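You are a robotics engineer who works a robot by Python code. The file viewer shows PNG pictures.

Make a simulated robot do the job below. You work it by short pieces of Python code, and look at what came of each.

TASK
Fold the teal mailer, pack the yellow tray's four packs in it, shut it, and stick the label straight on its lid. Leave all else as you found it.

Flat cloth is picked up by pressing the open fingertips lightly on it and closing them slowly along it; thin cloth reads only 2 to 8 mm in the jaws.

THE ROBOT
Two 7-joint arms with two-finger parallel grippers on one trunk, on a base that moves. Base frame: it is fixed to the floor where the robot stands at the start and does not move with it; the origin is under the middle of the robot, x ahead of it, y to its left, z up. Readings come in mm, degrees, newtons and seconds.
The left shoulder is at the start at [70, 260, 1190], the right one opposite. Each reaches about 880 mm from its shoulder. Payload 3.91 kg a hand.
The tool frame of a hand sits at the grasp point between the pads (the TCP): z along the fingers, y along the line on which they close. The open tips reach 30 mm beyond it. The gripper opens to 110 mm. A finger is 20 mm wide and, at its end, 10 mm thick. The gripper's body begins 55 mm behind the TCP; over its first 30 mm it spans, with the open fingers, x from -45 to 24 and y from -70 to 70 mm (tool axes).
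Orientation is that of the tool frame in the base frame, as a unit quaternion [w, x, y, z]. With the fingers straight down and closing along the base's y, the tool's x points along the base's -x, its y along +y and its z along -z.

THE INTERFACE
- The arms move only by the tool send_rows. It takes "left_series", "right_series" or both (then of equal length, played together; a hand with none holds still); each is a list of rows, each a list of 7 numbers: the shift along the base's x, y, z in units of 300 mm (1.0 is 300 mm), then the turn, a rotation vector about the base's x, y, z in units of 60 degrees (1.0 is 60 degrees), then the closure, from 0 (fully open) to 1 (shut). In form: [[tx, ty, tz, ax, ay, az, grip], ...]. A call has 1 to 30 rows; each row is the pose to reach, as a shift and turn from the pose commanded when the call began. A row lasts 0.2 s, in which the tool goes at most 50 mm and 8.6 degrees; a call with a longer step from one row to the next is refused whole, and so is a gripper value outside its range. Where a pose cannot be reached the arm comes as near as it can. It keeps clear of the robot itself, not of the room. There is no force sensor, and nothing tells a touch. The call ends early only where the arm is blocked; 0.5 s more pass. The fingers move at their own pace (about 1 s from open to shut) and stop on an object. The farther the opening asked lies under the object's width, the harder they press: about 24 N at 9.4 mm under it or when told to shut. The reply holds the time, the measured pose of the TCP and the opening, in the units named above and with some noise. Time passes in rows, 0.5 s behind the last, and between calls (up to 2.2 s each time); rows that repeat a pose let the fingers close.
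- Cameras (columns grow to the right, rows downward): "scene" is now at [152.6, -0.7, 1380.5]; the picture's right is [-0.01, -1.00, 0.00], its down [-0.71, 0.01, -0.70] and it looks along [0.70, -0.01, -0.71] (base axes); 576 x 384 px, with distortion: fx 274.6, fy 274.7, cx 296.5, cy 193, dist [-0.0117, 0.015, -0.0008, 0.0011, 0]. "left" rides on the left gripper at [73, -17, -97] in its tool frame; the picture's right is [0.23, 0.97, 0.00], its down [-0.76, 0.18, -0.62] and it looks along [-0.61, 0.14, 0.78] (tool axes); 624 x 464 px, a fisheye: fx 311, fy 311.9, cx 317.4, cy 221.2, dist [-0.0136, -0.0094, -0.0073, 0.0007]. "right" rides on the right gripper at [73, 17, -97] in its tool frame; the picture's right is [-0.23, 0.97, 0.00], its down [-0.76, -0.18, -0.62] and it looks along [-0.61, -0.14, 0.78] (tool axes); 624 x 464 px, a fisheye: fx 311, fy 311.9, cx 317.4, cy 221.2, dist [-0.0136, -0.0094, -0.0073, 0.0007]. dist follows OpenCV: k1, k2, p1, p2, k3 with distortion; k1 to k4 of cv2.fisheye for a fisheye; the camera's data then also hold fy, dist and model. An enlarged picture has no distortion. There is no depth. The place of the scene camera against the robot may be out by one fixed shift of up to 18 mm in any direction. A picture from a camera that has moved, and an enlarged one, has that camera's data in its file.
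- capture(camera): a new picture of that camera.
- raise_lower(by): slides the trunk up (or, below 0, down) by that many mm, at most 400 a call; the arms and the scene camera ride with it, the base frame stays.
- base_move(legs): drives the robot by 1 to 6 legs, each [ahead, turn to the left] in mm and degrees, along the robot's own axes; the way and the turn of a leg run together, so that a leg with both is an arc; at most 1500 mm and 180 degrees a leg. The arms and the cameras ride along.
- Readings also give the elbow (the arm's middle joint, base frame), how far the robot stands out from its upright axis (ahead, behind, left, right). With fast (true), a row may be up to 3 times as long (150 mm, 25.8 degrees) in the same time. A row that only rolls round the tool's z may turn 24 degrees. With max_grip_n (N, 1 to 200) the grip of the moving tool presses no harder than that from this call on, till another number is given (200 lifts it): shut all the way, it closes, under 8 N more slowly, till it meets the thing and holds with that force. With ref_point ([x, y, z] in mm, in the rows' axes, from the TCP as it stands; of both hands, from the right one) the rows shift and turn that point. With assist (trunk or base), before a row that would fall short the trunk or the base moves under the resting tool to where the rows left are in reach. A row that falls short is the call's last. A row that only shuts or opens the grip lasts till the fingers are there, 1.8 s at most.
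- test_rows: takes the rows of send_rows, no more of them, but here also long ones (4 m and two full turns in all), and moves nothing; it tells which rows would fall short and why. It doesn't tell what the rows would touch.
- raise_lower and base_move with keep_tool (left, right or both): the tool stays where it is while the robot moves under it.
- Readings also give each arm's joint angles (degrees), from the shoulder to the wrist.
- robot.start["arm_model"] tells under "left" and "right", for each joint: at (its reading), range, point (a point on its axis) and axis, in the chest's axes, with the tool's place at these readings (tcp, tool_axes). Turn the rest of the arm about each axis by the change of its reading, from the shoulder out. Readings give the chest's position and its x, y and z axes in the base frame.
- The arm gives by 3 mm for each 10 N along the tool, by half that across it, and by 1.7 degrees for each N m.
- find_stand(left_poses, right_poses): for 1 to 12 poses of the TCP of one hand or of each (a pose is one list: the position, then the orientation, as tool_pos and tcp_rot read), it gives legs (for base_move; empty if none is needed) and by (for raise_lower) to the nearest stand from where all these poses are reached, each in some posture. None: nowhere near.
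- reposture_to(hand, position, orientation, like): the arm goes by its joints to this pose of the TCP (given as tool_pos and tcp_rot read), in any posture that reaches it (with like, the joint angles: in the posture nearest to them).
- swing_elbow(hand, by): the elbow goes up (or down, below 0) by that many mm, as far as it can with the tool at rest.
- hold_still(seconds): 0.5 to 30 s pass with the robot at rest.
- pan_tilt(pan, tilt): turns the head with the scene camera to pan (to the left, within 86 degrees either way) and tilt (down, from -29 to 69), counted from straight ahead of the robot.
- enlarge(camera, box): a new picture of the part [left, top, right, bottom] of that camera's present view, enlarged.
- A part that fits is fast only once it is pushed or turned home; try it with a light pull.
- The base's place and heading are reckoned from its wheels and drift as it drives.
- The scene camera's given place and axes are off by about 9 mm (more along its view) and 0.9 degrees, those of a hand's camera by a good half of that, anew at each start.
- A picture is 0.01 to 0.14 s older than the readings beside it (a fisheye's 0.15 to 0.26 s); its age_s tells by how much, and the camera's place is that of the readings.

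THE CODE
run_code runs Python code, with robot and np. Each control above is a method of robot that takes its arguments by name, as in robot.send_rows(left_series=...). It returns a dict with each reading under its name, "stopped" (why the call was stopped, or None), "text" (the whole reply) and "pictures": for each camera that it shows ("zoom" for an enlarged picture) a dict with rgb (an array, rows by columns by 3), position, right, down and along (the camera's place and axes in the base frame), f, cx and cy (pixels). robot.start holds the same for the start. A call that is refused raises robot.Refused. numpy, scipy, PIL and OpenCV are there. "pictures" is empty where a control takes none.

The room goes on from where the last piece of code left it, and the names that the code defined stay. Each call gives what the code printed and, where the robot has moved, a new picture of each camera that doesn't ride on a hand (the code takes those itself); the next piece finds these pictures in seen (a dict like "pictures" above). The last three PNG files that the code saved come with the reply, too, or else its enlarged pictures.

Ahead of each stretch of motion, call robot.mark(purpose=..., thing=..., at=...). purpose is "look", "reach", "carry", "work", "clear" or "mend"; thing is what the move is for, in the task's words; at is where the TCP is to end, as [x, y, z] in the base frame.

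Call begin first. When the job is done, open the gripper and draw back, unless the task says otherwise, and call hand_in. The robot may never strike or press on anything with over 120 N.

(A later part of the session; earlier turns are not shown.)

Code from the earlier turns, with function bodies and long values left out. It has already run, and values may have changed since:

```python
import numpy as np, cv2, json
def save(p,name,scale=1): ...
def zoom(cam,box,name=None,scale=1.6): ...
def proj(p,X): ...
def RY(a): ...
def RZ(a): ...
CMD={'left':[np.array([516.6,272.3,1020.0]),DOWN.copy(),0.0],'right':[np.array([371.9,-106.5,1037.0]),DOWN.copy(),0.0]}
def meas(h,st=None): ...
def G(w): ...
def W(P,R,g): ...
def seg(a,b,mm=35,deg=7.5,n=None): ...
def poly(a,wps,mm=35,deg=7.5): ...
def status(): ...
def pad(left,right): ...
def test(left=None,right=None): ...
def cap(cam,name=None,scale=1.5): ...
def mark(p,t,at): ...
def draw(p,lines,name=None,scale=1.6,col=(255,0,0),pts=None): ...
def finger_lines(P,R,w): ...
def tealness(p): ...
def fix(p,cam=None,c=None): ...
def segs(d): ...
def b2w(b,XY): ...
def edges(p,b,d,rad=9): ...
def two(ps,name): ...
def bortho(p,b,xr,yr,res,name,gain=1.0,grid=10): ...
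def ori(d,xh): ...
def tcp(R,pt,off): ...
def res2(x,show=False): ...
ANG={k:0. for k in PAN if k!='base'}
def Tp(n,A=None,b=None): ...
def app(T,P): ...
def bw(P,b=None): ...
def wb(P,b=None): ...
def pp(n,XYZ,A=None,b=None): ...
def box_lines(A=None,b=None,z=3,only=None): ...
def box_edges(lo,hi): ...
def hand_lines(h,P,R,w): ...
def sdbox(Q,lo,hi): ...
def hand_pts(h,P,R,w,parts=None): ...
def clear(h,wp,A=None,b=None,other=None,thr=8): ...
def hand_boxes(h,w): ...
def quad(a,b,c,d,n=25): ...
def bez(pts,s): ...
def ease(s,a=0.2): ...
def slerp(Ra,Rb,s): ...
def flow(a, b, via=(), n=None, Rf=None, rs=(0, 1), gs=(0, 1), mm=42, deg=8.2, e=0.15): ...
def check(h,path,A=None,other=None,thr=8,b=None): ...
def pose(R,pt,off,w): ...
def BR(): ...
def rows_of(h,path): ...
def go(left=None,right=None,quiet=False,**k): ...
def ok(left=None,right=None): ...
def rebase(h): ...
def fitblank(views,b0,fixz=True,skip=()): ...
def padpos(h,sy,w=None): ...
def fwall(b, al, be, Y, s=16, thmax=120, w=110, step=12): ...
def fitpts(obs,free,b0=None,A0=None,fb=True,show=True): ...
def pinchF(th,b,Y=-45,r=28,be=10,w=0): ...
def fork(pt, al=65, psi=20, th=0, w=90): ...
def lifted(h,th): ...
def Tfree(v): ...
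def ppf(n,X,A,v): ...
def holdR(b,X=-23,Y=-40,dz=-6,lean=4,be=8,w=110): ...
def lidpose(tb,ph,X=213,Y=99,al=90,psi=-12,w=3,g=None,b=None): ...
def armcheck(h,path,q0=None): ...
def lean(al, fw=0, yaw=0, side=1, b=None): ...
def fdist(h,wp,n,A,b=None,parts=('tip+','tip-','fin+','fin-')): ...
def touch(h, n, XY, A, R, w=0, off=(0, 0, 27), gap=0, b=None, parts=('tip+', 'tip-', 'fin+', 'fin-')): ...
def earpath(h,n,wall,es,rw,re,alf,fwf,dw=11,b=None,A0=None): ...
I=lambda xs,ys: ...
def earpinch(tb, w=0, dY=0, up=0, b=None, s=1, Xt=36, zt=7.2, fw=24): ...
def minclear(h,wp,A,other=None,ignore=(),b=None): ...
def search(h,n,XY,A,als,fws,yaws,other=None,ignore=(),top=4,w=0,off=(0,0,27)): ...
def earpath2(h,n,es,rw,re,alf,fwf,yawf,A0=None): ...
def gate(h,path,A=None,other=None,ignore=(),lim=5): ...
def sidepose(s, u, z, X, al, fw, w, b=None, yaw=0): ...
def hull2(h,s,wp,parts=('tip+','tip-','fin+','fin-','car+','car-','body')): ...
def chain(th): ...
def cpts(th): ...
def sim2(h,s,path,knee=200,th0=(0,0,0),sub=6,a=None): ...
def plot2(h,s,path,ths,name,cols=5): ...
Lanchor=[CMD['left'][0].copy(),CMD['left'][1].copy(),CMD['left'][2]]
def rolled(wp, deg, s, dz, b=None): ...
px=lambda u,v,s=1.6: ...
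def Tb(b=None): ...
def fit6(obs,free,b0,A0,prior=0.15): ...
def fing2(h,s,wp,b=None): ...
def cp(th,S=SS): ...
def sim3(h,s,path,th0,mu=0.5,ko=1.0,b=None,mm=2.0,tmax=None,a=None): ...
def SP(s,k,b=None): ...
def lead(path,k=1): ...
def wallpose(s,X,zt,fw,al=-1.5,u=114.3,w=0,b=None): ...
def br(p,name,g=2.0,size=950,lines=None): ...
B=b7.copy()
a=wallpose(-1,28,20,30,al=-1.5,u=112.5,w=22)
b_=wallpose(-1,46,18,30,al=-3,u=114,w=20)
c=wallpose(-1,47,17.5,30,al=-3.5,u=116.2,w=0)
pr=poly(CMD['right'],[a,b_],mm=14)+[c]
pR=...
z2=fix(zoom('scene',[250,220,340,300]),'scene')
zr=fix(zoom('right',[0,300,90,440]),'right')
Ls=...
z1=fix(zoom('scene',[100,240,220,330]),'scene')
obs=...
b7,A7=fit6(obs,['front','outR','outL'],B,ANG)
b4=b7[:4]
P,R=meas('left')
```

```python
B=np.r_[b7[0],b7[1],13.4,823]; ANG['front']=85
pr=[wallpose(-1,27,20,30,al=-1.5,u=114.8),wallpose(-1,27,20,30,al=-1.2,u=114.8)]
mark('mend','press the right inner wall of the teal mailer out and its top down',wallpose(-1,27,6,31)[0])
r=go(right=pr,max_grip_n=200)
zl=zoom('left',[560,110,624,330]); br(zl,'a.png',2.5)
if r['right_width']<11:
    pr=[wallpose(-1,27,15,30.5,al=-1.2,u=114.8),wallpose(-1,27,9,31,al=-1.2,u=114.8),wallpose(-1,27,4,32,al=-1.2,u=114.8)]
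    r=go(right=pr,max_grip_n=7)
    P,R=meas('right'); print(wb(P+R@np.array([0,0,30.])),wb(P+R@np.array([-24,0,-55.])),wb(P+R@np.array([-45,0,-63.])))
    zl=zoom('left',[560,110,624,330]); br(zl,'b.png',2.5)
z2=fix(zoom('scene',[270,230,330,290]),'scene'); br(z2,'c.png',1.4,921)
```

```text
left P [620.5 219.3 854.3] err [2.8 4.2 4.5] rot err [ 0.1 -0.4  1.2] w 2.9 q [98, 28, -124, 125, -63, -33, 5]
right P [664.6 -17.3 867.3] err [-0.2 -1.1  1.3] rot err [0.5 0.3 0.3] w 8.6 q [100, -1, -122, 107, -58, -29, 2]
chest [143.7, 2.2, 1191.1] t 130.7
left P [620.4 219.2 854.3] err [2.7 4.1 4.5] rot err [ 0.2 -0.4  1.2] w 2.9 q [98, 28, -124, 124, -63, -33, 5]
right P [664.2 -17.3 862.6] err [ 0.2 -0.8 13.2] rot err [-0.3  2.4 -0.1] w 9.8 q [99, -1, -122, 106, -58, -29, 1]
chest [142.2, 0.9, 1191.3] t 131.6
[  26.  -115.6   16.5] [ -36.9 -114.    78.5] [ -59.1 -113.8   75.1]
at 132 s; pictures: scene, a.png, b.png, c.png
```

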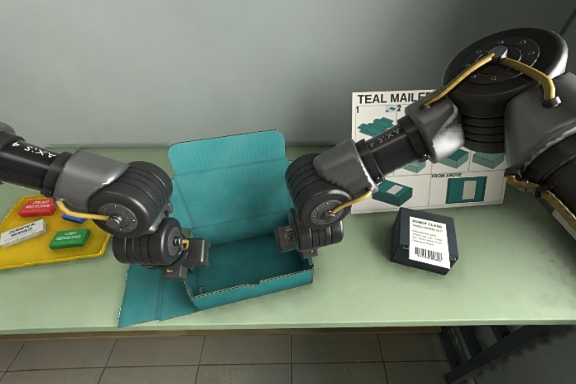

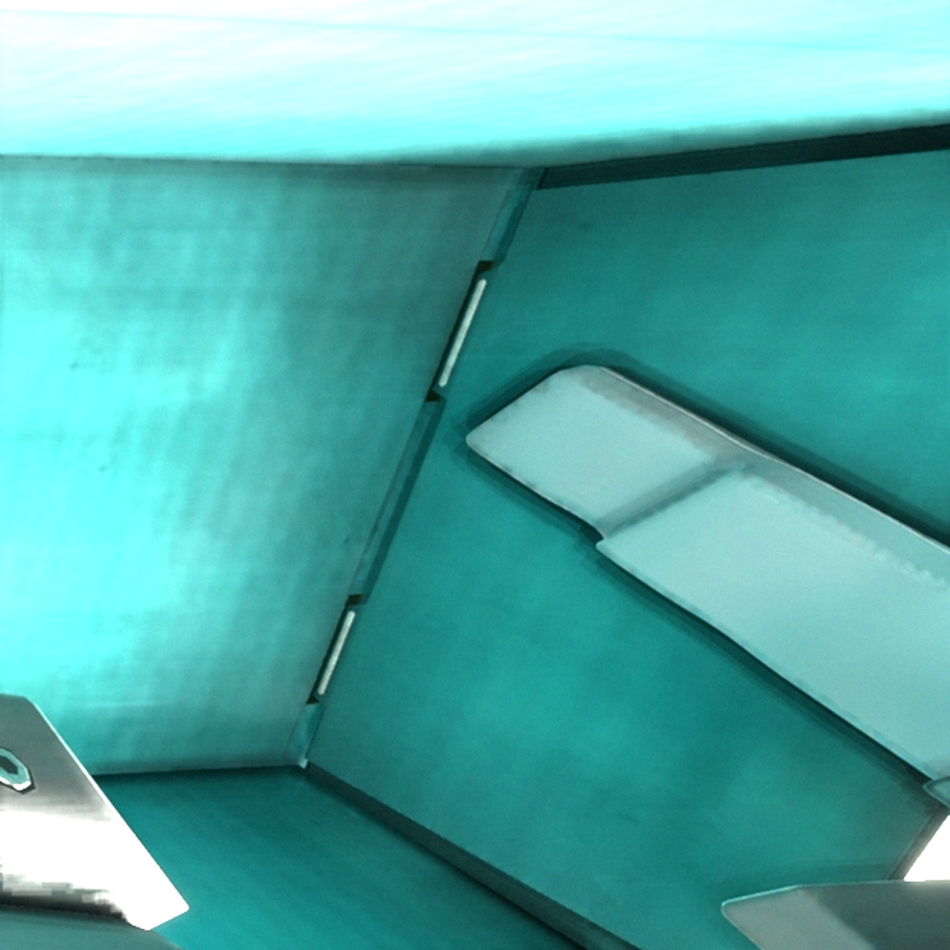

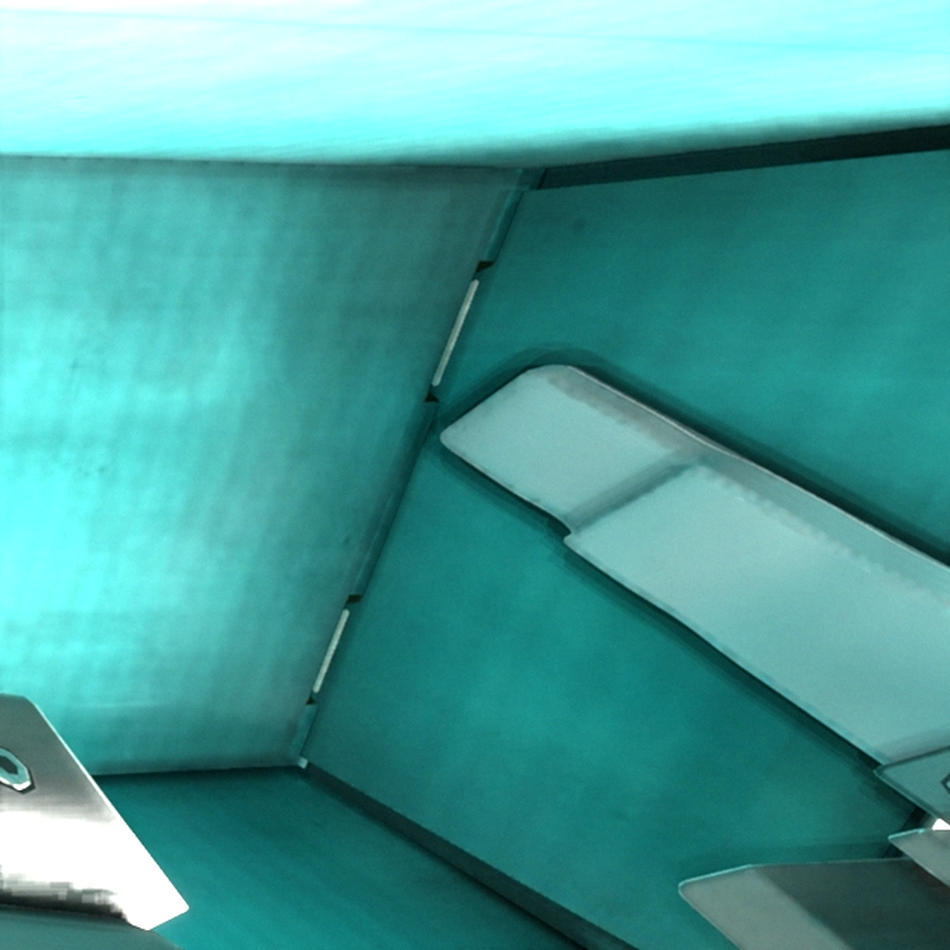

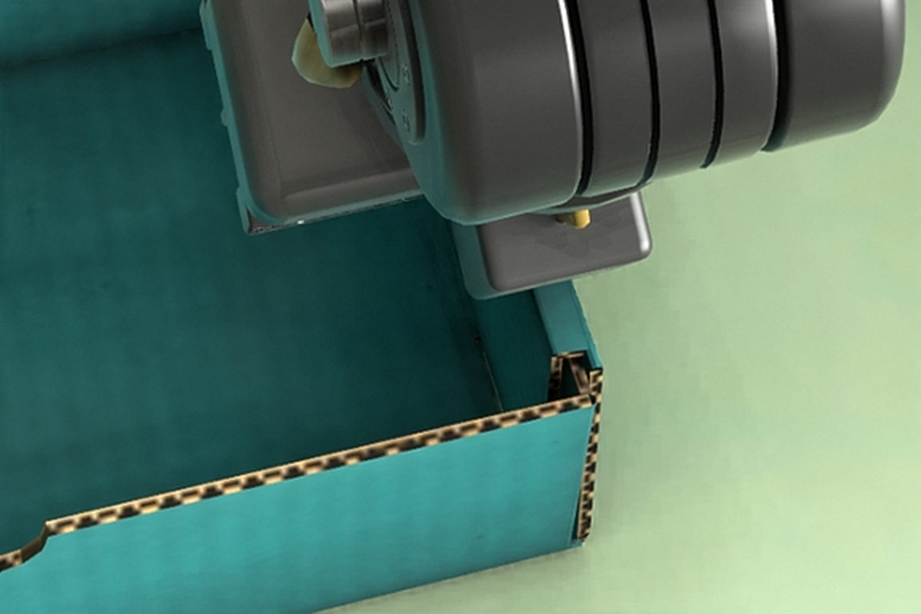

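```python
zl=fix(zoom('left',[585,150,624,200]),'left'); br(zl,'a.png',3)
zr=fix(zoom('right',[220,0,330,70]),'right')
br(zr,'b.png',1.6)
s=950/624
for tp in (90,80,70):
    A=dict(ANG,topR=tp,inR=180-tp)
    uv=proj(zr,pp('topR',[(73,-189,0),(73,-195.5,0)],A))*s; d=uv[0]-uv[1]; print(tp,uv.round(),round(np.degrees(np.arctan2(d[1],d[0])),1))
```

```text
90 [[636. 486.]
 [478. 534.]] -16.9
80 [[643. 485.]
 [479. 517.]] -11.1
70 [[650. 484.]
 [485. 499.]] -5.2
at 132 s; pictures: a.png, b.png
```

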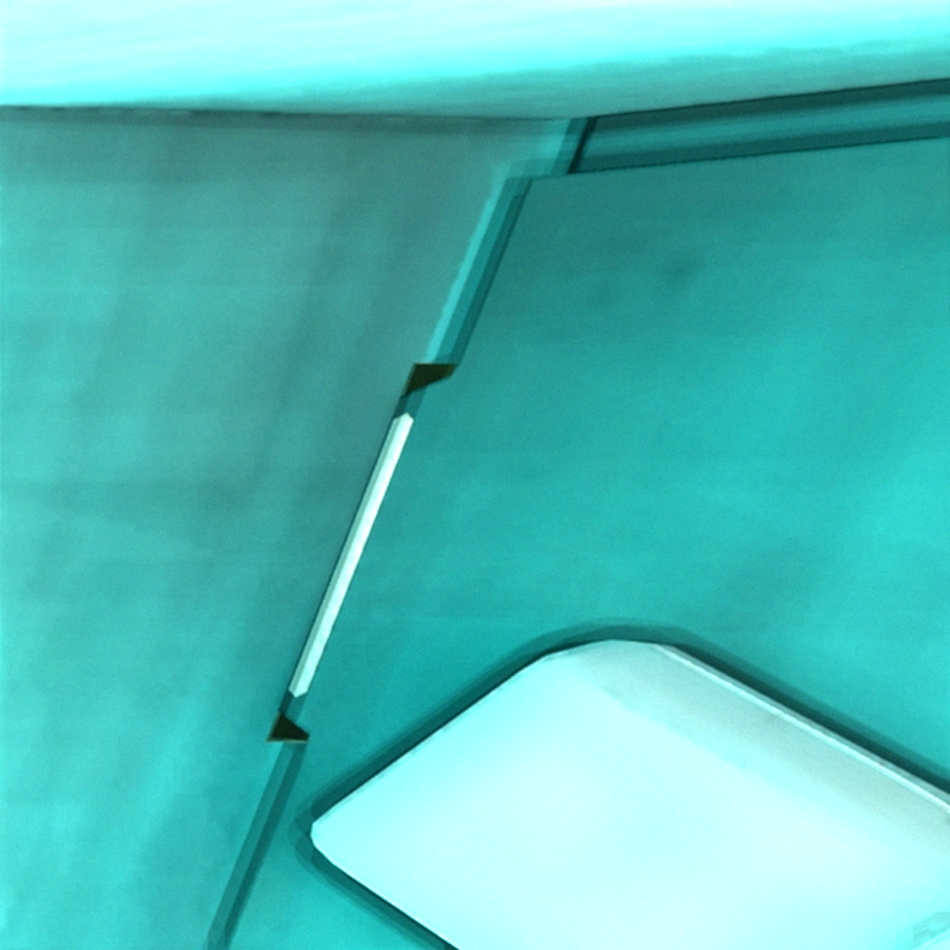

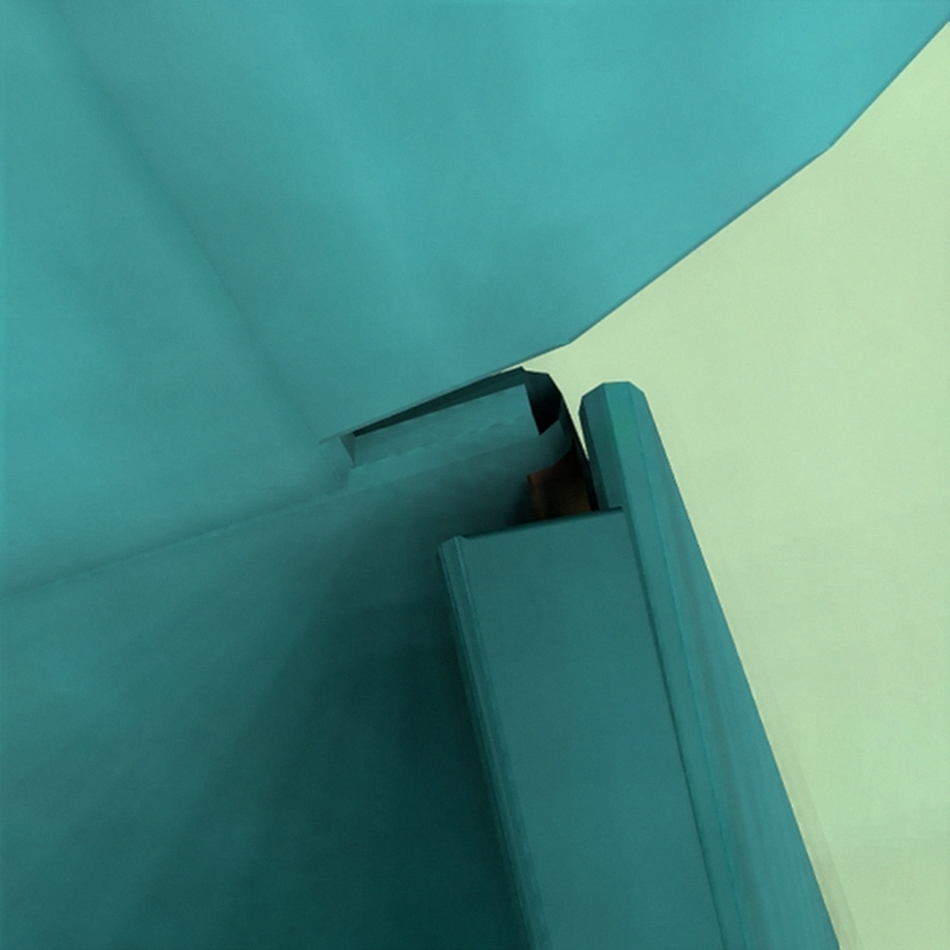

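```python
def inlean(s,X,fw,al,zc,uin,ui_top=None,b=None,wmin=9.4):
    # inner pad's tip edge at u=uin; the side block's edge at height zc over the inner wall's top
    R=lean(al,fw,0,side=s,b=b); Rb=RZ(-(B if b is None else b)[2])@R; k=np.sign(Rb[1,1]*(-s))
    w=wmin+73*np.tan(np.radians(abs(al)))
    tip=np.array([0,k*w/2,30.]); e0=Rb@(np.array([-45,0,-63.])-tip); ey=Rb[:,1]
    t=(s*(uin+1.5)-(s*uin+e0[1]))/ey[1]; e=e0+t*ey
    zt=zc-e[2]; wp=pose(R,bw((X,s*uin,zt),b),tip,0)
    low=min(wb(wp[0]+R@np.array([x,k*(w/2+y),30.]),b)[2] for x in(-10,10) for y in(0,10))
    return wp,w,low,X+e[0],t
P,R=meas('right'); print(wb(P+R@np.array([0,-4.9,30.])), wb(CMD['right'][0]+CMD['right'][1]@np.array([-45,0,-63.])))
for al,fw in((-1.2,29.6),(-7,31),(-13,33)): print(al,[np.round(v,1) for v in inlean(-1,27,fw,al,74.5,110.5)[1:]])
pr=[inlean(-1,28,33,-5,62,110.4)[0],inlean(-1,29,34.3,-9,62.5,110.6)[0],inlean(-1,30,35.5,-13,61,110.8)[0],inlean(-1,30,35.5,-13,59,110.8)[0]]
for wp in pr: print(wb(wp[0]+wp[1]@np.array([0,0,30.])).round(1))
chk=inlean(-1,30,33,-13,74.5,110.8); check('right',[W(chk[0][0],chk[0][1],G(chk[1]))],ANG,Lanchor,thr=25); armcheck('right',pr)
if ok(None,pr):
    mark('work','press the top of the right inner wall of the teal mailer down',pr[-1][0])
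    r=go(right=pr)
    P,R=meas('right'); print(wb(P+R@np.array([0,-r['right_width']/2,30.])),wb(P+R@np.array([-45,0,-63.])))
    zl=fix(zoom('left',[560,110,624,330]),'left'); br(zl,'a.png',2.5)
    zl=fix(zoom('left',[585,150,624,200]),'left'); br(zl,'b.png',3)
    pR=fix(cap('right'),'right'); save(pR,'c.png',1.6)
```

```text
[  26.  -110.7   16.5] [ -60.4 -112.9   59. ]
-1.2 [np.float64(10.9), np.float64(10.7), np.float64(-58.1), np.float64(-2.0)]
-7 [np.float64(18.4), np.float64(11.0), np.float64(-59.9), np.float64(3.7)]
-13 [np.float64(26.3), np.float64(11.3), np.float64(-62.9), np.float64(9.9)]
[  27.6 -118.3    8.7]
[  28.1 -121.    11.2]
[  28.3 -123.6   11.5]
[  28.3 -123.6    9.5]
right near: {'body/topR': (-5.0, 0), 'body/inR': (-5.0, 0), 'body/outR': (-4.2, 0), 'body/feR': (-3.0, 0), 'tip-/inR': (-1.3, 0), 'fin+/outR': (2.5, 0), 'fin+/topR': (2.6, 0), 'tip-/beR': (2.7, 0), 'tip-/outR': (4.7, 0), 'fin-/inR': (5.0, 0), 'car+/topR': (5.5, 0), 'car+/outR': (5.6, 0), 'fin+/feR': (7.6, 0), 'tip-/base': (8.5, 0), 'fin+/inR': (8.8, 0), 'car+/inR': (9.2, 0), 'fin-/beR': (9.5, 0), 'fin+/beR': (10.5, 0), 'tip+/outR': (11.1, 0), 'fin-/topR': (11.3, 0), 'tip-/table': (11.3, 0), 'car+/feR': (11.4, 0), 'fin-/outR': (11.4, 0), 'tip+/beR': (13.1, 0), 'fin-/feR': (14.1, 0), 'tip-/feR': (15.5, 0), 'car-/topR': (15.8, 0), 'car-/inR': (15.8, 0), 'tip+/feR': (16.4, 0), 'tip+/inR': (17.6, 0), 'house/topR': (17.8, 0), 'house/inR': (17.8, 0), 'body/front': (18.1, 0), 'house/front': (18.1, 0), 'tip+/table': (18.2, 0), 'house/outR': (19.0, 0), 'house/feR': (21.8, 0), 'car-/feR': (22.0, 0), 'tip+/topR': (22.1, 0), 'car-/outR': (22.4, 0), 'tip+/base': (24.1, 0), 'tip-/topR': (24.2, 0)}
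right arm lowest (946, 3, array([ 550.,   -2., 1004.])) {} q end [  97.  -12. -126.  102.  -72.  -32.   18.]
every row is in reach
left P [621.3 217.8 852.6] err [3.6 2.7 2.8] rot err [-0.  -0.6  1. ] w 2.5 q [98, 28, -124, 124, -62, -33, 4]
right P [662.6 -18.3 865.4] err [-2.2  0.7 12.1] rot err [0.8 3.4 2.3] w 19.6 q [100, -9, -125, 104, -69, -29, 13]
chest [142.4, 0.9, 1191.6] t 133.1
[  26.  -111.5   18.9] [ -62.  -105.    73.5]
at 133 s; pictures: scene, a.png, b.png, c.png
```

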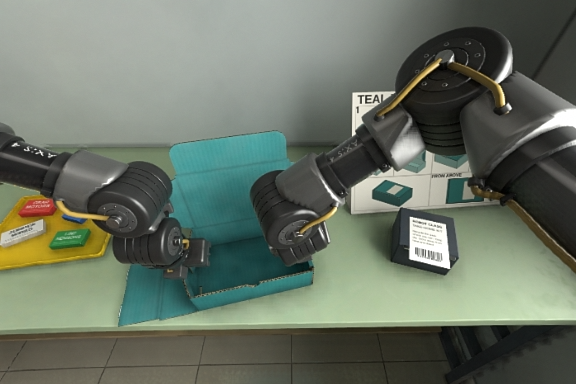

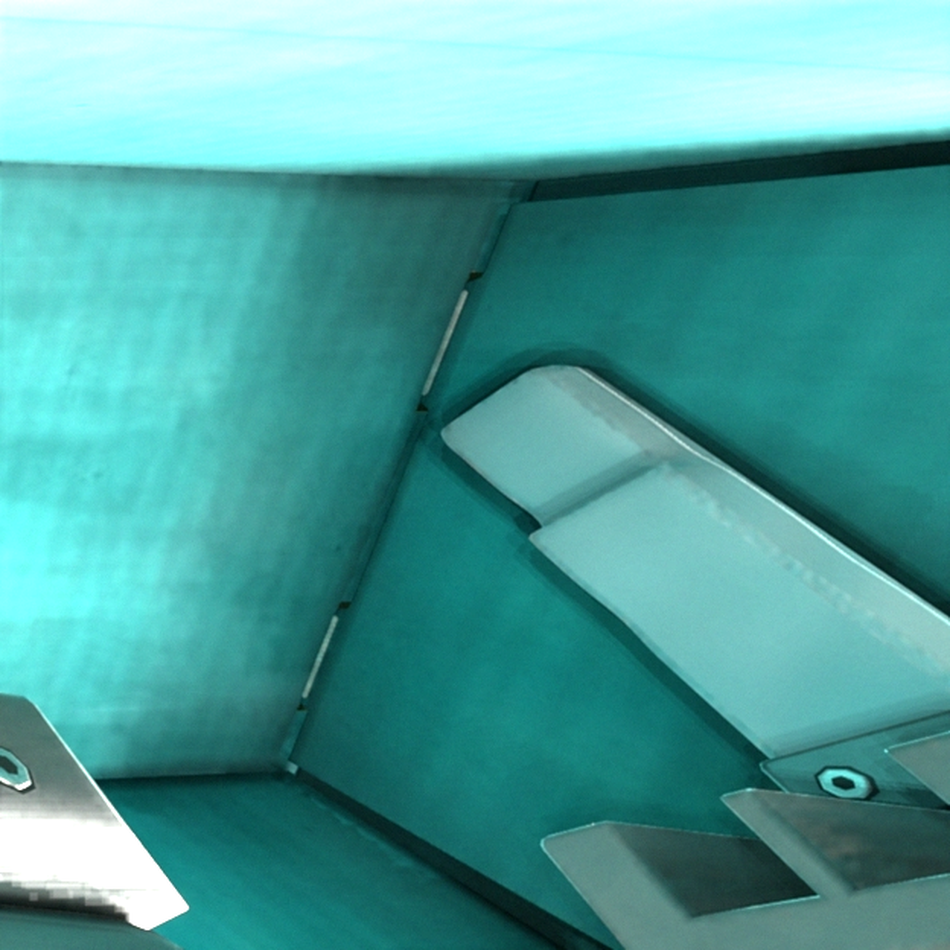

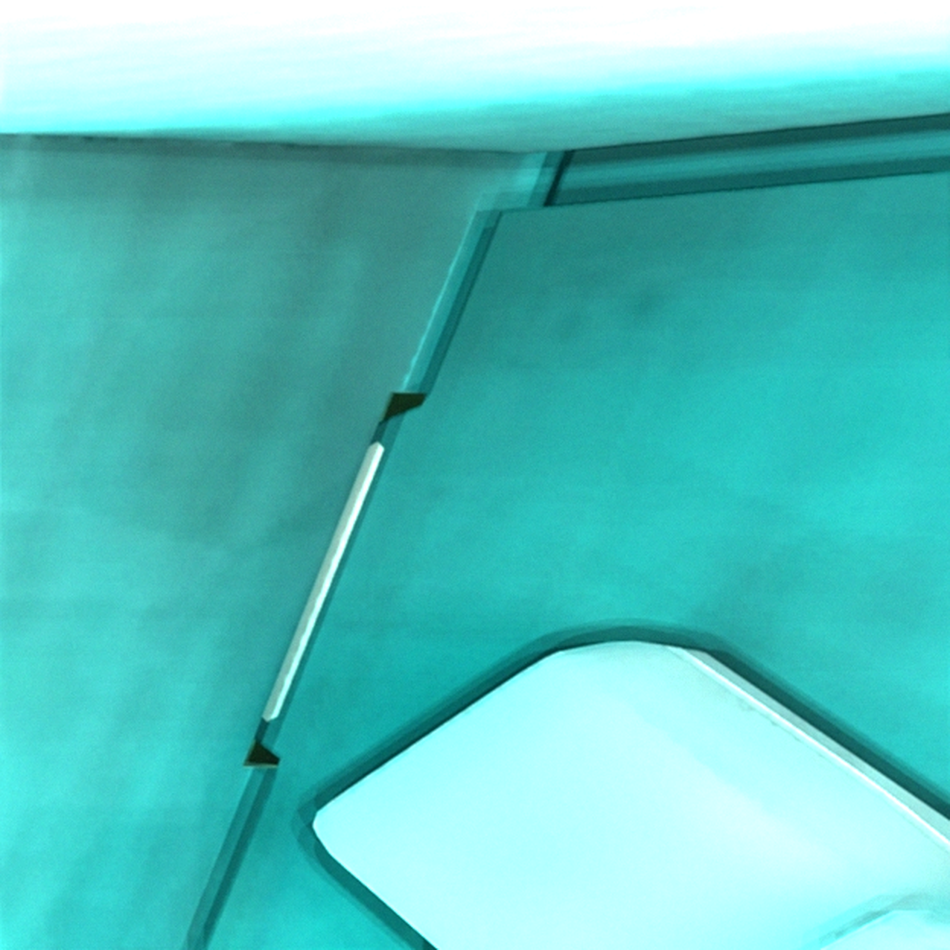

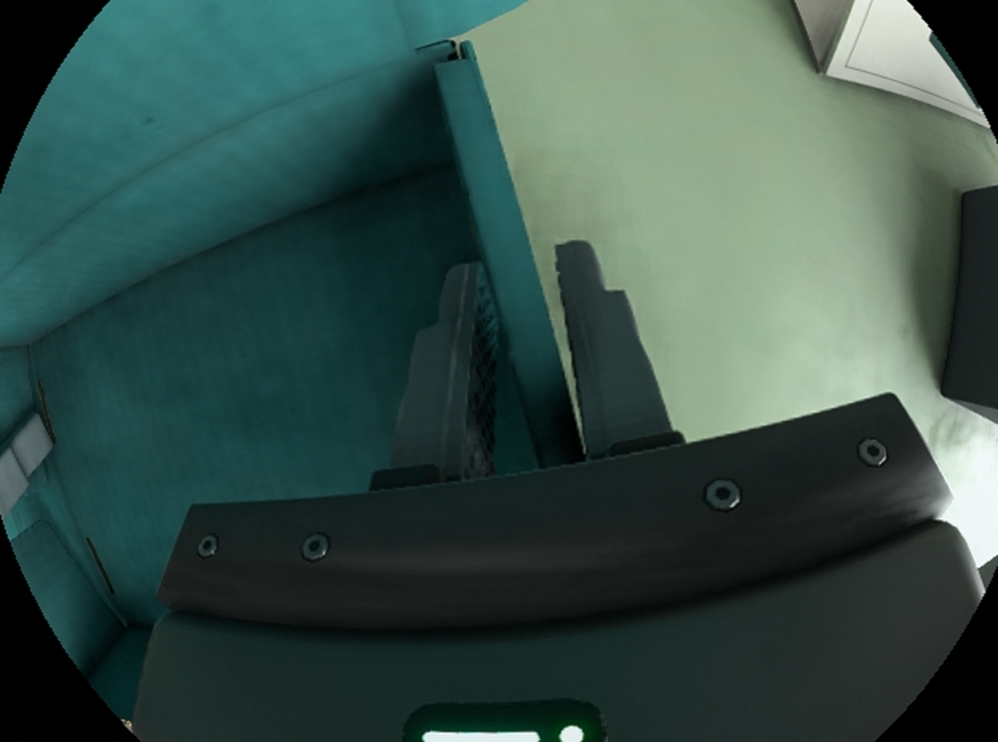

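```python
a=inlean(-1,28,33,-12,77,110.0)[0]
pr=[a,wallpose(-1,25,24,29,al=-6,u=115.5,w=24),wallpose(-1,21,25,25,al=0,u=112.5,w=24)]
mark('work','check that the right wall of the teal mailer holds',pr[-1][0])
r=go(right=pr,max_grip_n=200)
zl=fix(zoom('left',[560,110,624,330]),'left'); br(zl,'a.png',2.5)
zl=fix(zoom('left',[585,150,624,200]),'left'); br(zl,'b.png',3)
pR=fix(cap('right'),'right'); draw(pR,box_lines(only=('topR','outR','front','base','back')),'c.png')
```

```text
left P [620.6 217.1 854.7] err [2.9 2.  4.9] rot err [-0.1 -0.5  0.5] w 2.5 q [98, 28, -124, 125, -62, -33, 4]
right P [659.2 -14.4 872.1] err [-1.7  1.1 -0.1] rot err [-0.3 -0.2  0.1] w 24.4 q [100, 0, -120, 106, -59, -23, 0]
chest [143.9, 1.9, 1191.9] t 134.3
at 134 s; pictures: scene, a.png, b.png, c.png
```

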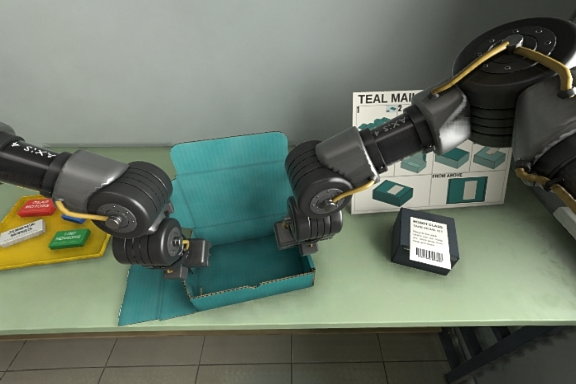

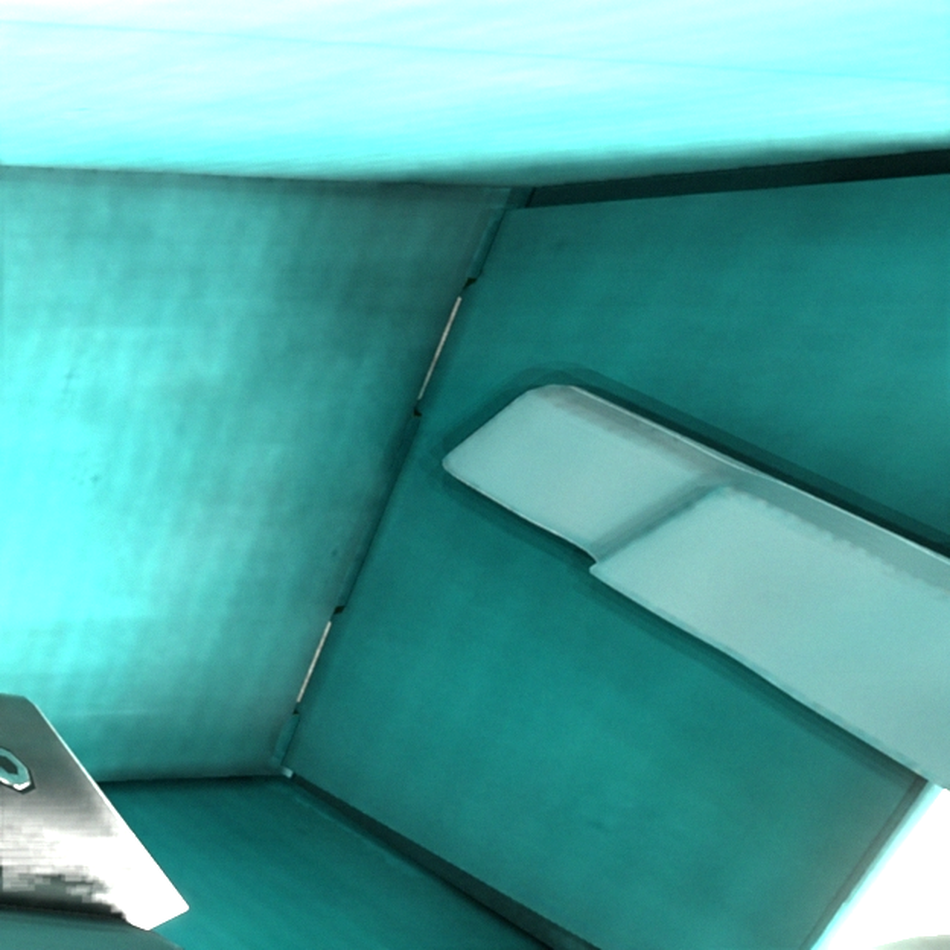

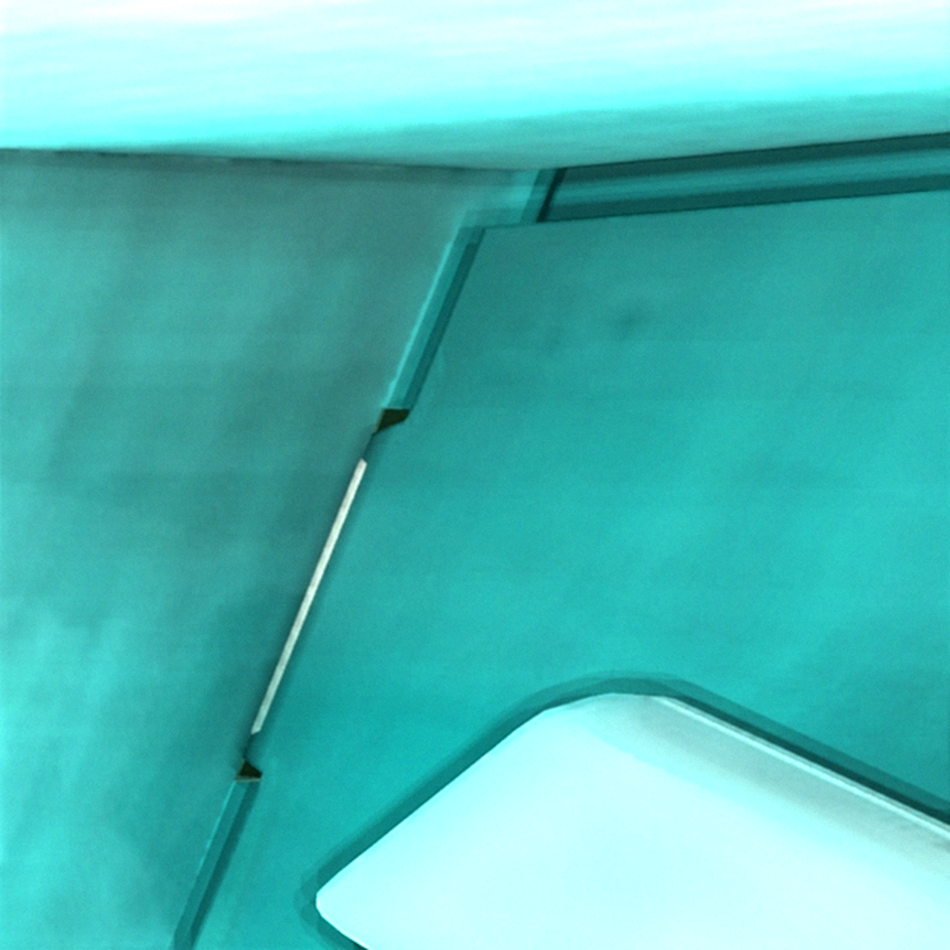

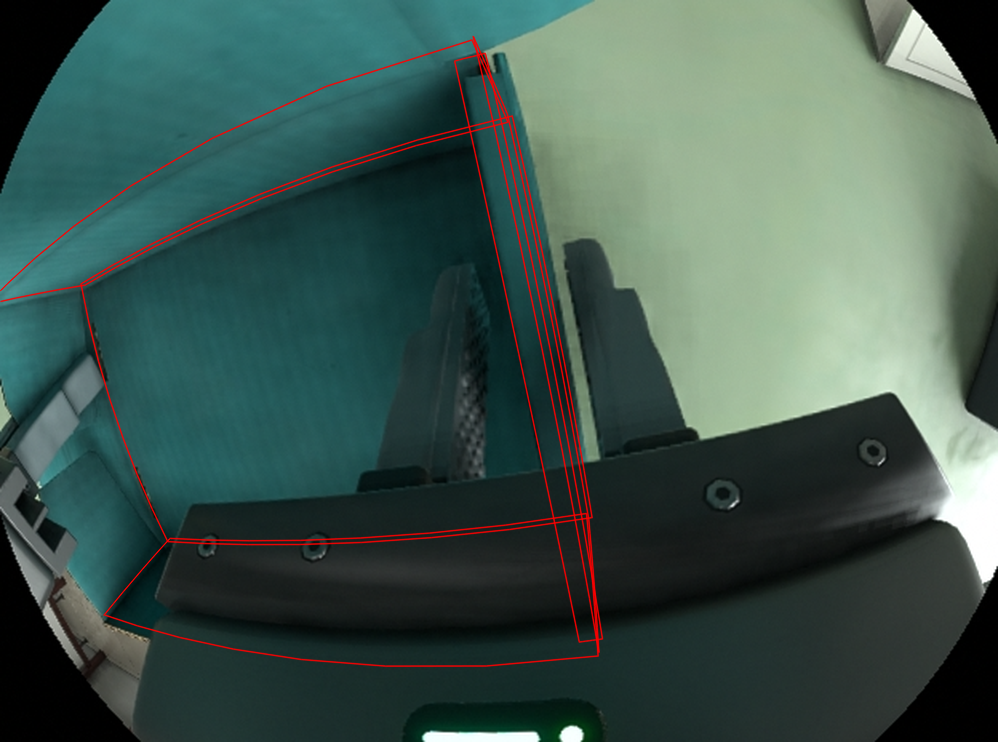

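```python
z1=fix(zoom('scene',[100,240,220,330]),'scene'); draw(z1,box_lines(),'b.png')
z2=fix(zoom('scene',[250,220,340,300]),'scene'); draw(z2,box_lines(),'c.png')
def hand_boxes(h,w):
    cy=-17 if h=='left' else 17; o={}
    for s,n in((1,'+'),(-1,'-')):
        a=w/2
        o['tip'+n]=([-10,min(s*a,s*(a+10)),0],[10,max(s*a,s*(a+10)),30])
        o['fin'+n]=([-10,min(s*a,s*(a+14)),-55],[10,max(s*a,s*(a+14)),0])
        o['car'+n]=([-13,min(s*a,s*(a+17)),-75],[13,max(s*a,s*(a+17)),-48])
    o['body']=([-24,-63,-85],[24,63,-55]); o['side']=([-45,-22,-112],[-20,22,-62]); o['house']=([-28,-62,-118],[28,62,-85])
    o['cam']=([56,cy-21,-128],[98,cy+21,-80]); o['neck']=([-38,-38,-145],[38,38,-118]); o['wrist']=([-47,-47,-300],[47,47,-145])
    return {k:(np.array(a,float),np.array(b,float)) for k,(a,b) in o.items()}
Bt=np.array([612,88,0,823.])
def rel(wp,rho,b): return rolled(wp,-rho,-1,0,b)
KL=[(10,(268,17,20,38,30,0)),(10,(240,17,20,38,30,0)),(10,(212,17,20,38,30,0)),(10,(188,18,20,39,30,0)),(6,(178,24,20,41,30,0)),(1.5,(168,34,20,44,30,0)),(0,(150,49,20,48,30,0)),(0,(130,58,20,53,30,0))]
p=[rel(SP(1,k,Bt),rho,Bt) for rho,k in KL]
Bs=B.copy(); B=Bt.copy()
for i,(mu,ko) in enumerate(((1.0,1.5),(0.5,2.5))):
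    T_=sim4('left',1,p,(0,0,0),mu,ko,mm=2.0); print(mu,ko,[(int(t[0]),int(t[1]+t[2])) for t in T_])
plot2('left',1,p,T_,'a.png',cols=4)
B=Bs
```

```text
1.0 1.5 [(0, 0), (0, 0), (-21, 50), (-35, 86), (-22, 157), (-3, 147), (13, 148), (25, 150)]
0.5 2.5 [(0, 0), (0, 0), (-21, 49), (-34, 87), (-24, 155), (-5, 144), (0, 140), (1, 147)]
at 134 s; pictures: b.png, c.png, a.png
```

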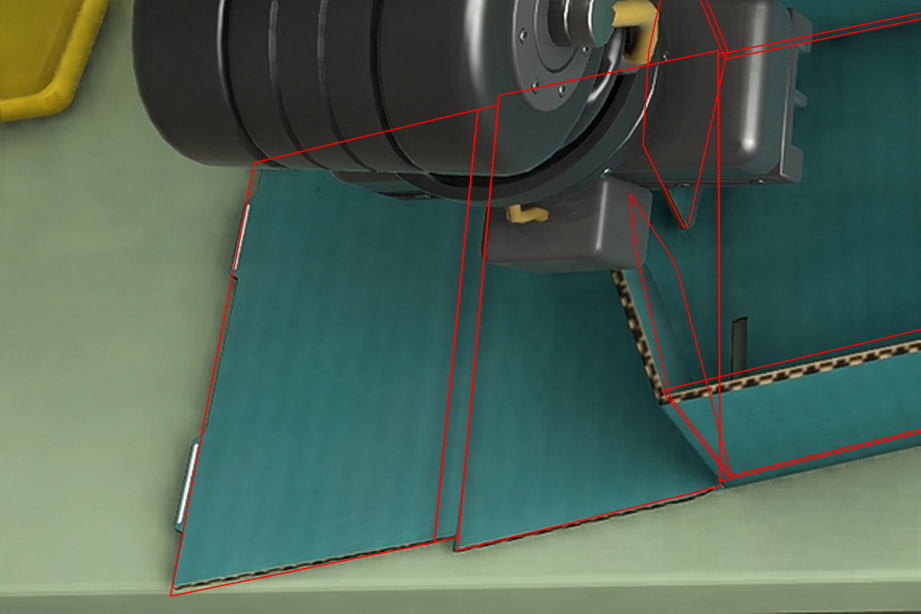

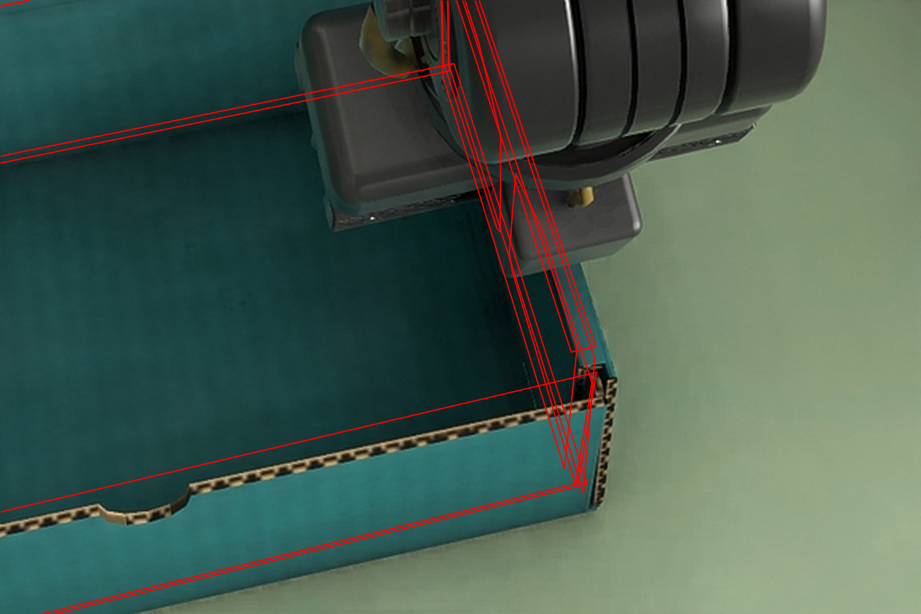

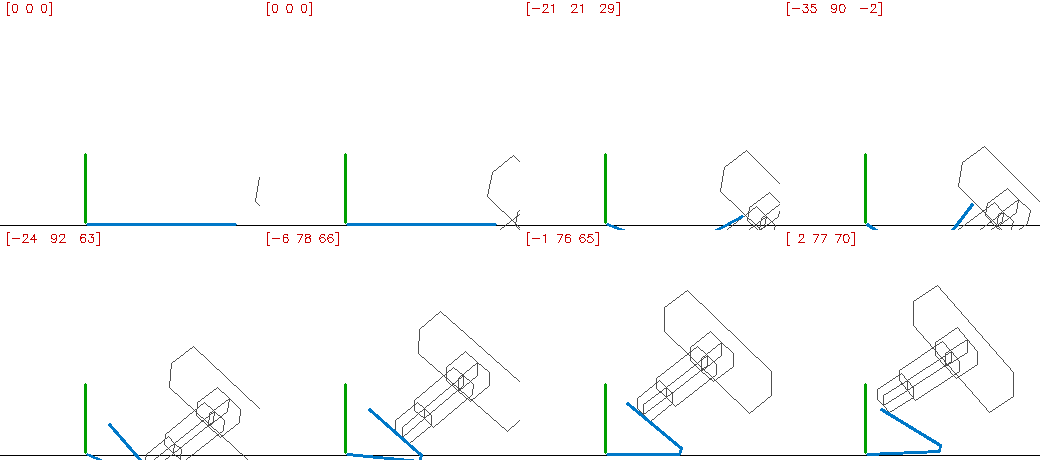

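```python
obs=[(z1,'inL',(-70,265,3),px(174,586)),(z1,'outL',(-77,189,3),px(454,548)),(z1,'front',(-146.3,115,1.5),px(663,402)),(z1,'front',(-75.5,115,0),px(723,487)),(z2,'outR',(-77,-117,0),px(603,507)),(z2,'front',(-146.3,-115,1.5),px(604,404)),(z2,'outR',(-77,-189,0),px(617,380))]
b7,A7=fitpts(obs,['front','outR'],B,ANG); Bcur=b7.copy(); ANG.update(front=A7['front'])
KL=[(8,(268,17,2,38,26,0)),(8,(230,17,2,38,26,0)),(4,(219,20,2,38,26,0)),(0,(203,28,2,39,26,0)),(0,(186,48,2,42,27,0)),(0,(160,70,2,47,28,0)),(0,(138,83,3,53,30,22)),(0,(119,92,4,57,31,44)),(0,(99,100,6,53,32,60)),(0,(79,94,10,43,32,58)),(0,(69,80,15,28,32,53)),(0,(70,60,20,14,32,46))]
B=Bt.copy()
for du,mu,ko in((0,1.0,1.5),(-4,0.5,2.5),(4,0.4,3.5),(0,0.5,2.5)):
    p=[rel(SP(1,(k[0]+(du if i<6 else 0),)+k[1:],Bt),rho,Bt) for i,(rho,k) in enumerate(KL)]
    T_=sim4('left',1,p[1:],(0,0,0),mu,ko,mm=2.2); print(du,mu,ko,[(int(t[0]),int(t[1]+t[2])) for t in T_])
plot2('left',1,p[1:],T_,'a.png',cols=4)
B=Bcur.copy()
```

```text
b [623.6  89.5  12.  823. ] {'front': 84.2, 'outR': 89.2} res [0.4 0.8 0.6 1.5 1.4 0.3 0.8]
0 1.0 1.5 [(0, 11), (5, 28), (17, 36), (35, 35), (60, 24), (76, 17), (85, 32), (91, 44), (90, 76), (91, 97), (90, 123)]
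-4 0.5 2.5 [(0, 2), (0, 38), (18, 39), (38, 38), (62, 27), (74, 29), (82, 46), (73, 83), (83, 87), (88, 100), (88, 124)]
4 0.4 3.5 [(0, 9), (1, 32), (9, 54), (22, 72), (30, 100), (26, 124), (21, 143), (20, 146), (20, 146), (19, 146), (18, 151)]
0 0.5 2.5 [(0, 12), (2, 33), (14, 46), (31, 57), (58, 31), (74, 29), (82, 46), (71, 85), (83, 87), (88, 100), (88, 124)]
at 134 s; pictures: a.png
```

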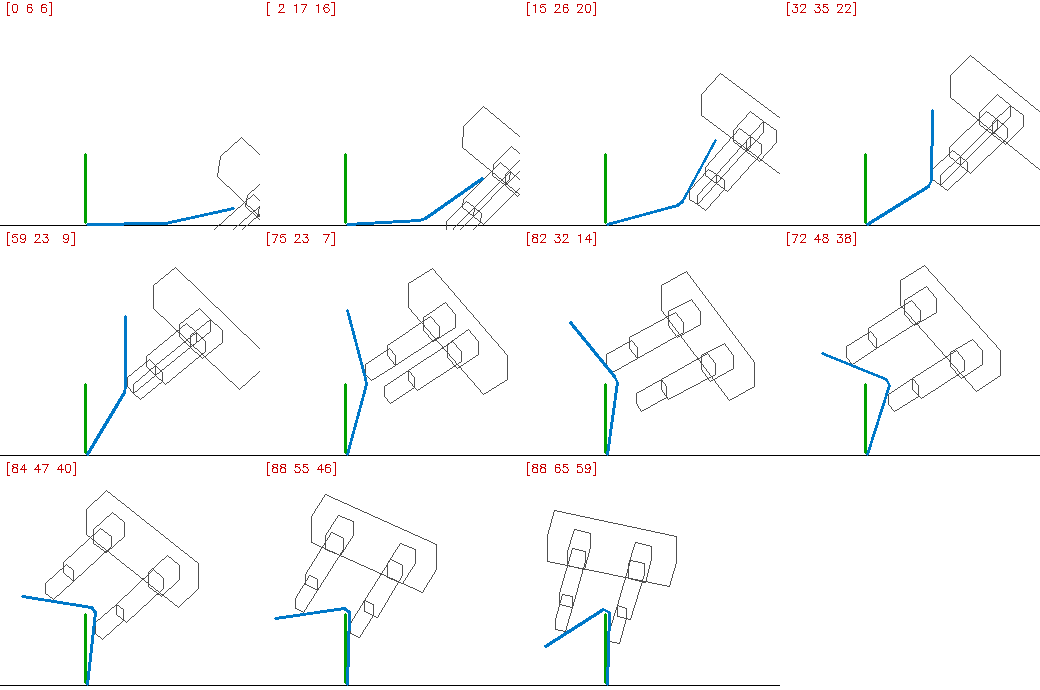

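```python
for e in (60,65,70,75,80):
    A=dict(ANG,feL=e); uv=(proj(z1,pp('feL',[(-144.3,115,1.5),(-141.3,161,1.5)],A))+.5)*1.6-.5; d=uv[1]-uv[0]; print(e,uv.round().tolist(),round(np.degrees(np.arctan2(d[0],-d[1])),1))
print(np.degrees(np.arctan2(614-663,402-270)))
zr=fix(zoom('right',[20,200,130,400]),'right'); br(zr,'a.png',1.8,lines=box_lines(dict(ANG,feL=70),only=('feL',)))
B=Bt.copy()
for du,mu,ko in((-9,1.0,1.5),(-9,0.5,2.5),(-2,0.4,3.5),(-5,0.7,2.5)):
    p=[rel(SP(1,(k[0]+(du if i<6 else 0),)+k[1:],Bt),rho,Bt) for i,(rho,k) in enumerate(KL)]
    T_=sim4('left',1,p[:9],(0,0,0),mu,ko,mm=2.2); print(du,mu,ko,[(int(t[0]),int(t[1]+t[2])) for t in T_])
B=Bcur.copy()
```

```text
60 [[663.0, 405.0], [581.0, 283.0]] -33.9
65 [[663.0, 405.0], [595.0, 274.0]] -27.4
70 [[663.0, 405.0], [609.0, 266.0]] -21.2
75 [[663.0, 405.0], [623.0, 259.0]] -15.1
80 [[663.0, 405.0], [638.0, 253.0]] -9.2
-20.365536264089002
-9 1.0 1.5 [(0, 0), (0, 18), (3, 36), (19, 37), (39, 12), (70, -23), (76, 15), (85, 32), (91, 44)]
-9 0.5 2.5 [(0, 0), (0, 18), (3, 37), (19, 38), (39, 15), (70, -23), (74, 29), (82, 46), (74, 82)]
-2 0.4 3.5 [(0, 0), (0, 13), (1, 35), (14, 54), (30, 67), (55, 70), (69, 61), (78, 66), (71, 86)]
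-5 0.7 2.5 [(0, 0), (0, 14), (3, 34), (19, 39), (38, 39), (63, 26), (75, 28), (82, 44), (84, 65)]
at 134 s; pictures: a.png
```

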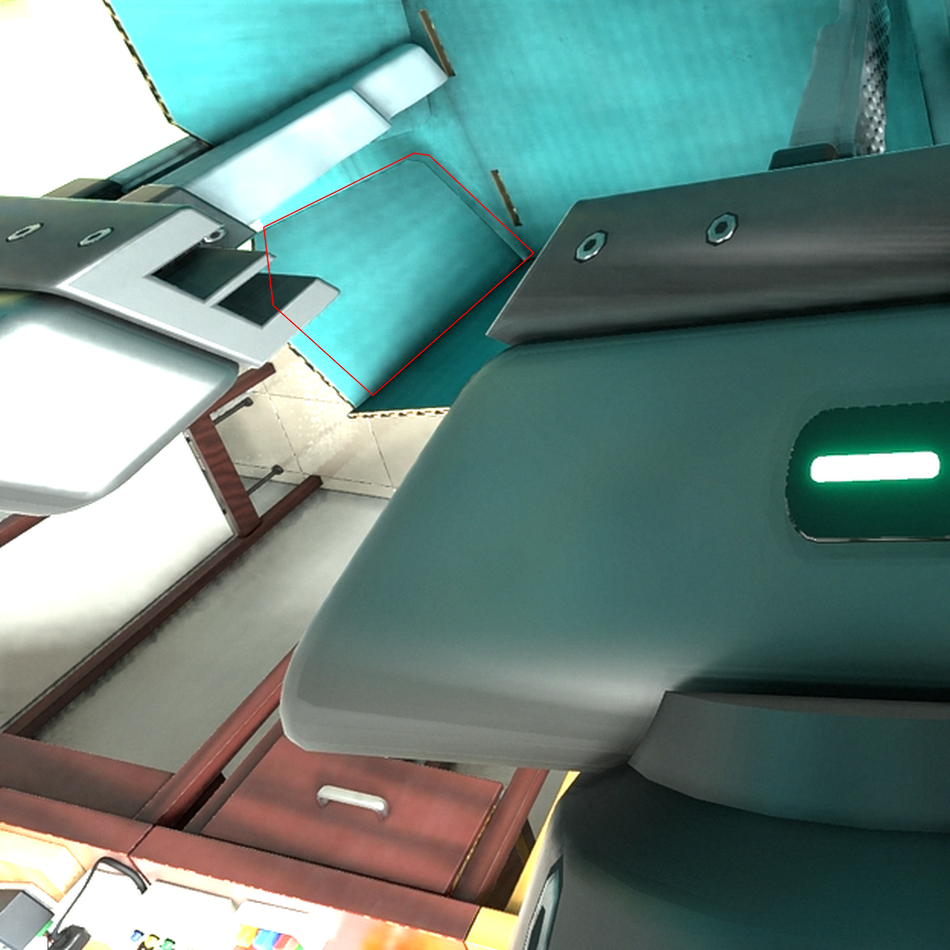

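```python
ANG.update(outR=89.5,topR=82,inR=97,feL=74,beL=80,back=87,lid=0)
P,R=meas('right'); t=wb(P+R@np.array([0,0,30.])); print(t)
pin=lambda b=None,dz=0,w=0: wallpose(-1,t[0]-2,25+dz,24,al=0.3,u=114.6,w=w,b=b)
pr=[pin(w=14),pin()]
L0=CMD['left']; ax=-L0[1][:,2]
l1=W(L0[0]+[0,0,5],L0[1],G(16)); l2=W(l1[0]+ax*40+[0,0,0],L0[1],G(18)); l3=W(l1[0]+ax*82+RZ(12)@np.array([0,4,0]),L0[1],G(18))
Lw=SP(1,(200,88,2,24,26,0),Bt)
out=flow(l3,Lw,[l3[0]+np.array([0,18,18.])],n=3)
pl=[L0,L0,l1,l2,l3]+out
bs=[Bcur+(Bt-Bcur)*u for u in(0.25,0.65,1.0)]
pr2=[pin(),pin(),pin(),pin(dz=0.5),pin(dz=1)]+[pin(b,dz=dz) for b,dz in zip(bs,(1.5,1.5,0))]
pr2[0]=pin(w=14)
for i,wp in enumerate(pl[2:]):
    b=([Bcur]*3+bs)[i]; c=clear('left',wp,ANG,b,thr=10); print(i,c)
armcheck('left',pl); armcheck('right',pr2)
if ok(pl,pr2):
    mark('reach','right wall of the teal mailer',pin()[0])
    go(right=pr2[:2],max_grip_n=200)
    mark('carry','square the teal mailer; let go of its left ear',pr2[-1][0])
    go(pl[2:],pr2[2:])
    B=Bt.copy(); Ranchor=pin(Bt,dz=-3.5); Rlevel=pin(Bt)
    zS=fix(zoom('scene',[110,130,360,330]),'scene'); draw(zS,box_lines(),'a.png')
    pL=fix(cap('left'),'left'); draw(pL,box_lines(),'b.png')
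    pR=fix(cap('right'),'right'); draw(pR,box_lines(),'c.png')
```

```text
[  25.9 -108.9   24.9]
0 {'tip+/base': 0.9, 'cam/lid': 2.5, 'body/feL': 9.6, 'side/feL': 2.9, 'tip+/beL': 7.2, 'fin+/beL': 7.2, 'tip-/beL': 5.4, 'fin-/beL': 5.3, 'tip+/outL': 0.6, 'tip-/outL': 1.2, 'cam/wingL': -2.1, 'tip+/table': 3.3, 'tip-/table': 3.3}
1 {'tip+/beL': 8.2, 'tip-/beL': 6.3}
2 {}
3 {}
4 {}
5 {}
left arm lowest (968, 1, array([ 546.,  214., 1026.])) {} q end [ 100.   69. -114.  130.  -42.  -13.  -42.]
right arm lowest (988, 7, array([ 546.,  -28., 1046.])) {} q end [ 100.   -3. -119.  111.  -67.  -23.   23.]
every row is in reach
left P [620.6 217.1 854.7] err [2.9 2.  4.9] rot err [-0.1 -0.5  0.5] w 2.5 q [98, 28, -124, 125, -62, -33, 4]
right P [658.6 -19.9 873.2] err [-0.3  0.4  0.8] rot err [-0.3 -0.3 -0.3] w 9.2 q [100, 1, -120, 106, -59, -22, 1]
chest [144.0, 1.4, 1191.9] t 134.9
left P [604.6 307.4 929.4] err [ 1.7  2.6 -1.4] rot err [ 0.1  0.1 -0. ] w 0.0 q [100, 69, -114, 130, -42, -13, -43]
right P [623.8 -25.2 873.1] err [0.1 1.6 0.7] rot err [-0.1 -0.2 -0.2] w 9.1 q [100, -3, -119, 111, -68, -23, 23]
chest [144.2, 1.9, 1190.5] t 136.6
at 137 s; pictures: scene, a.png, b.png, c.png
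```

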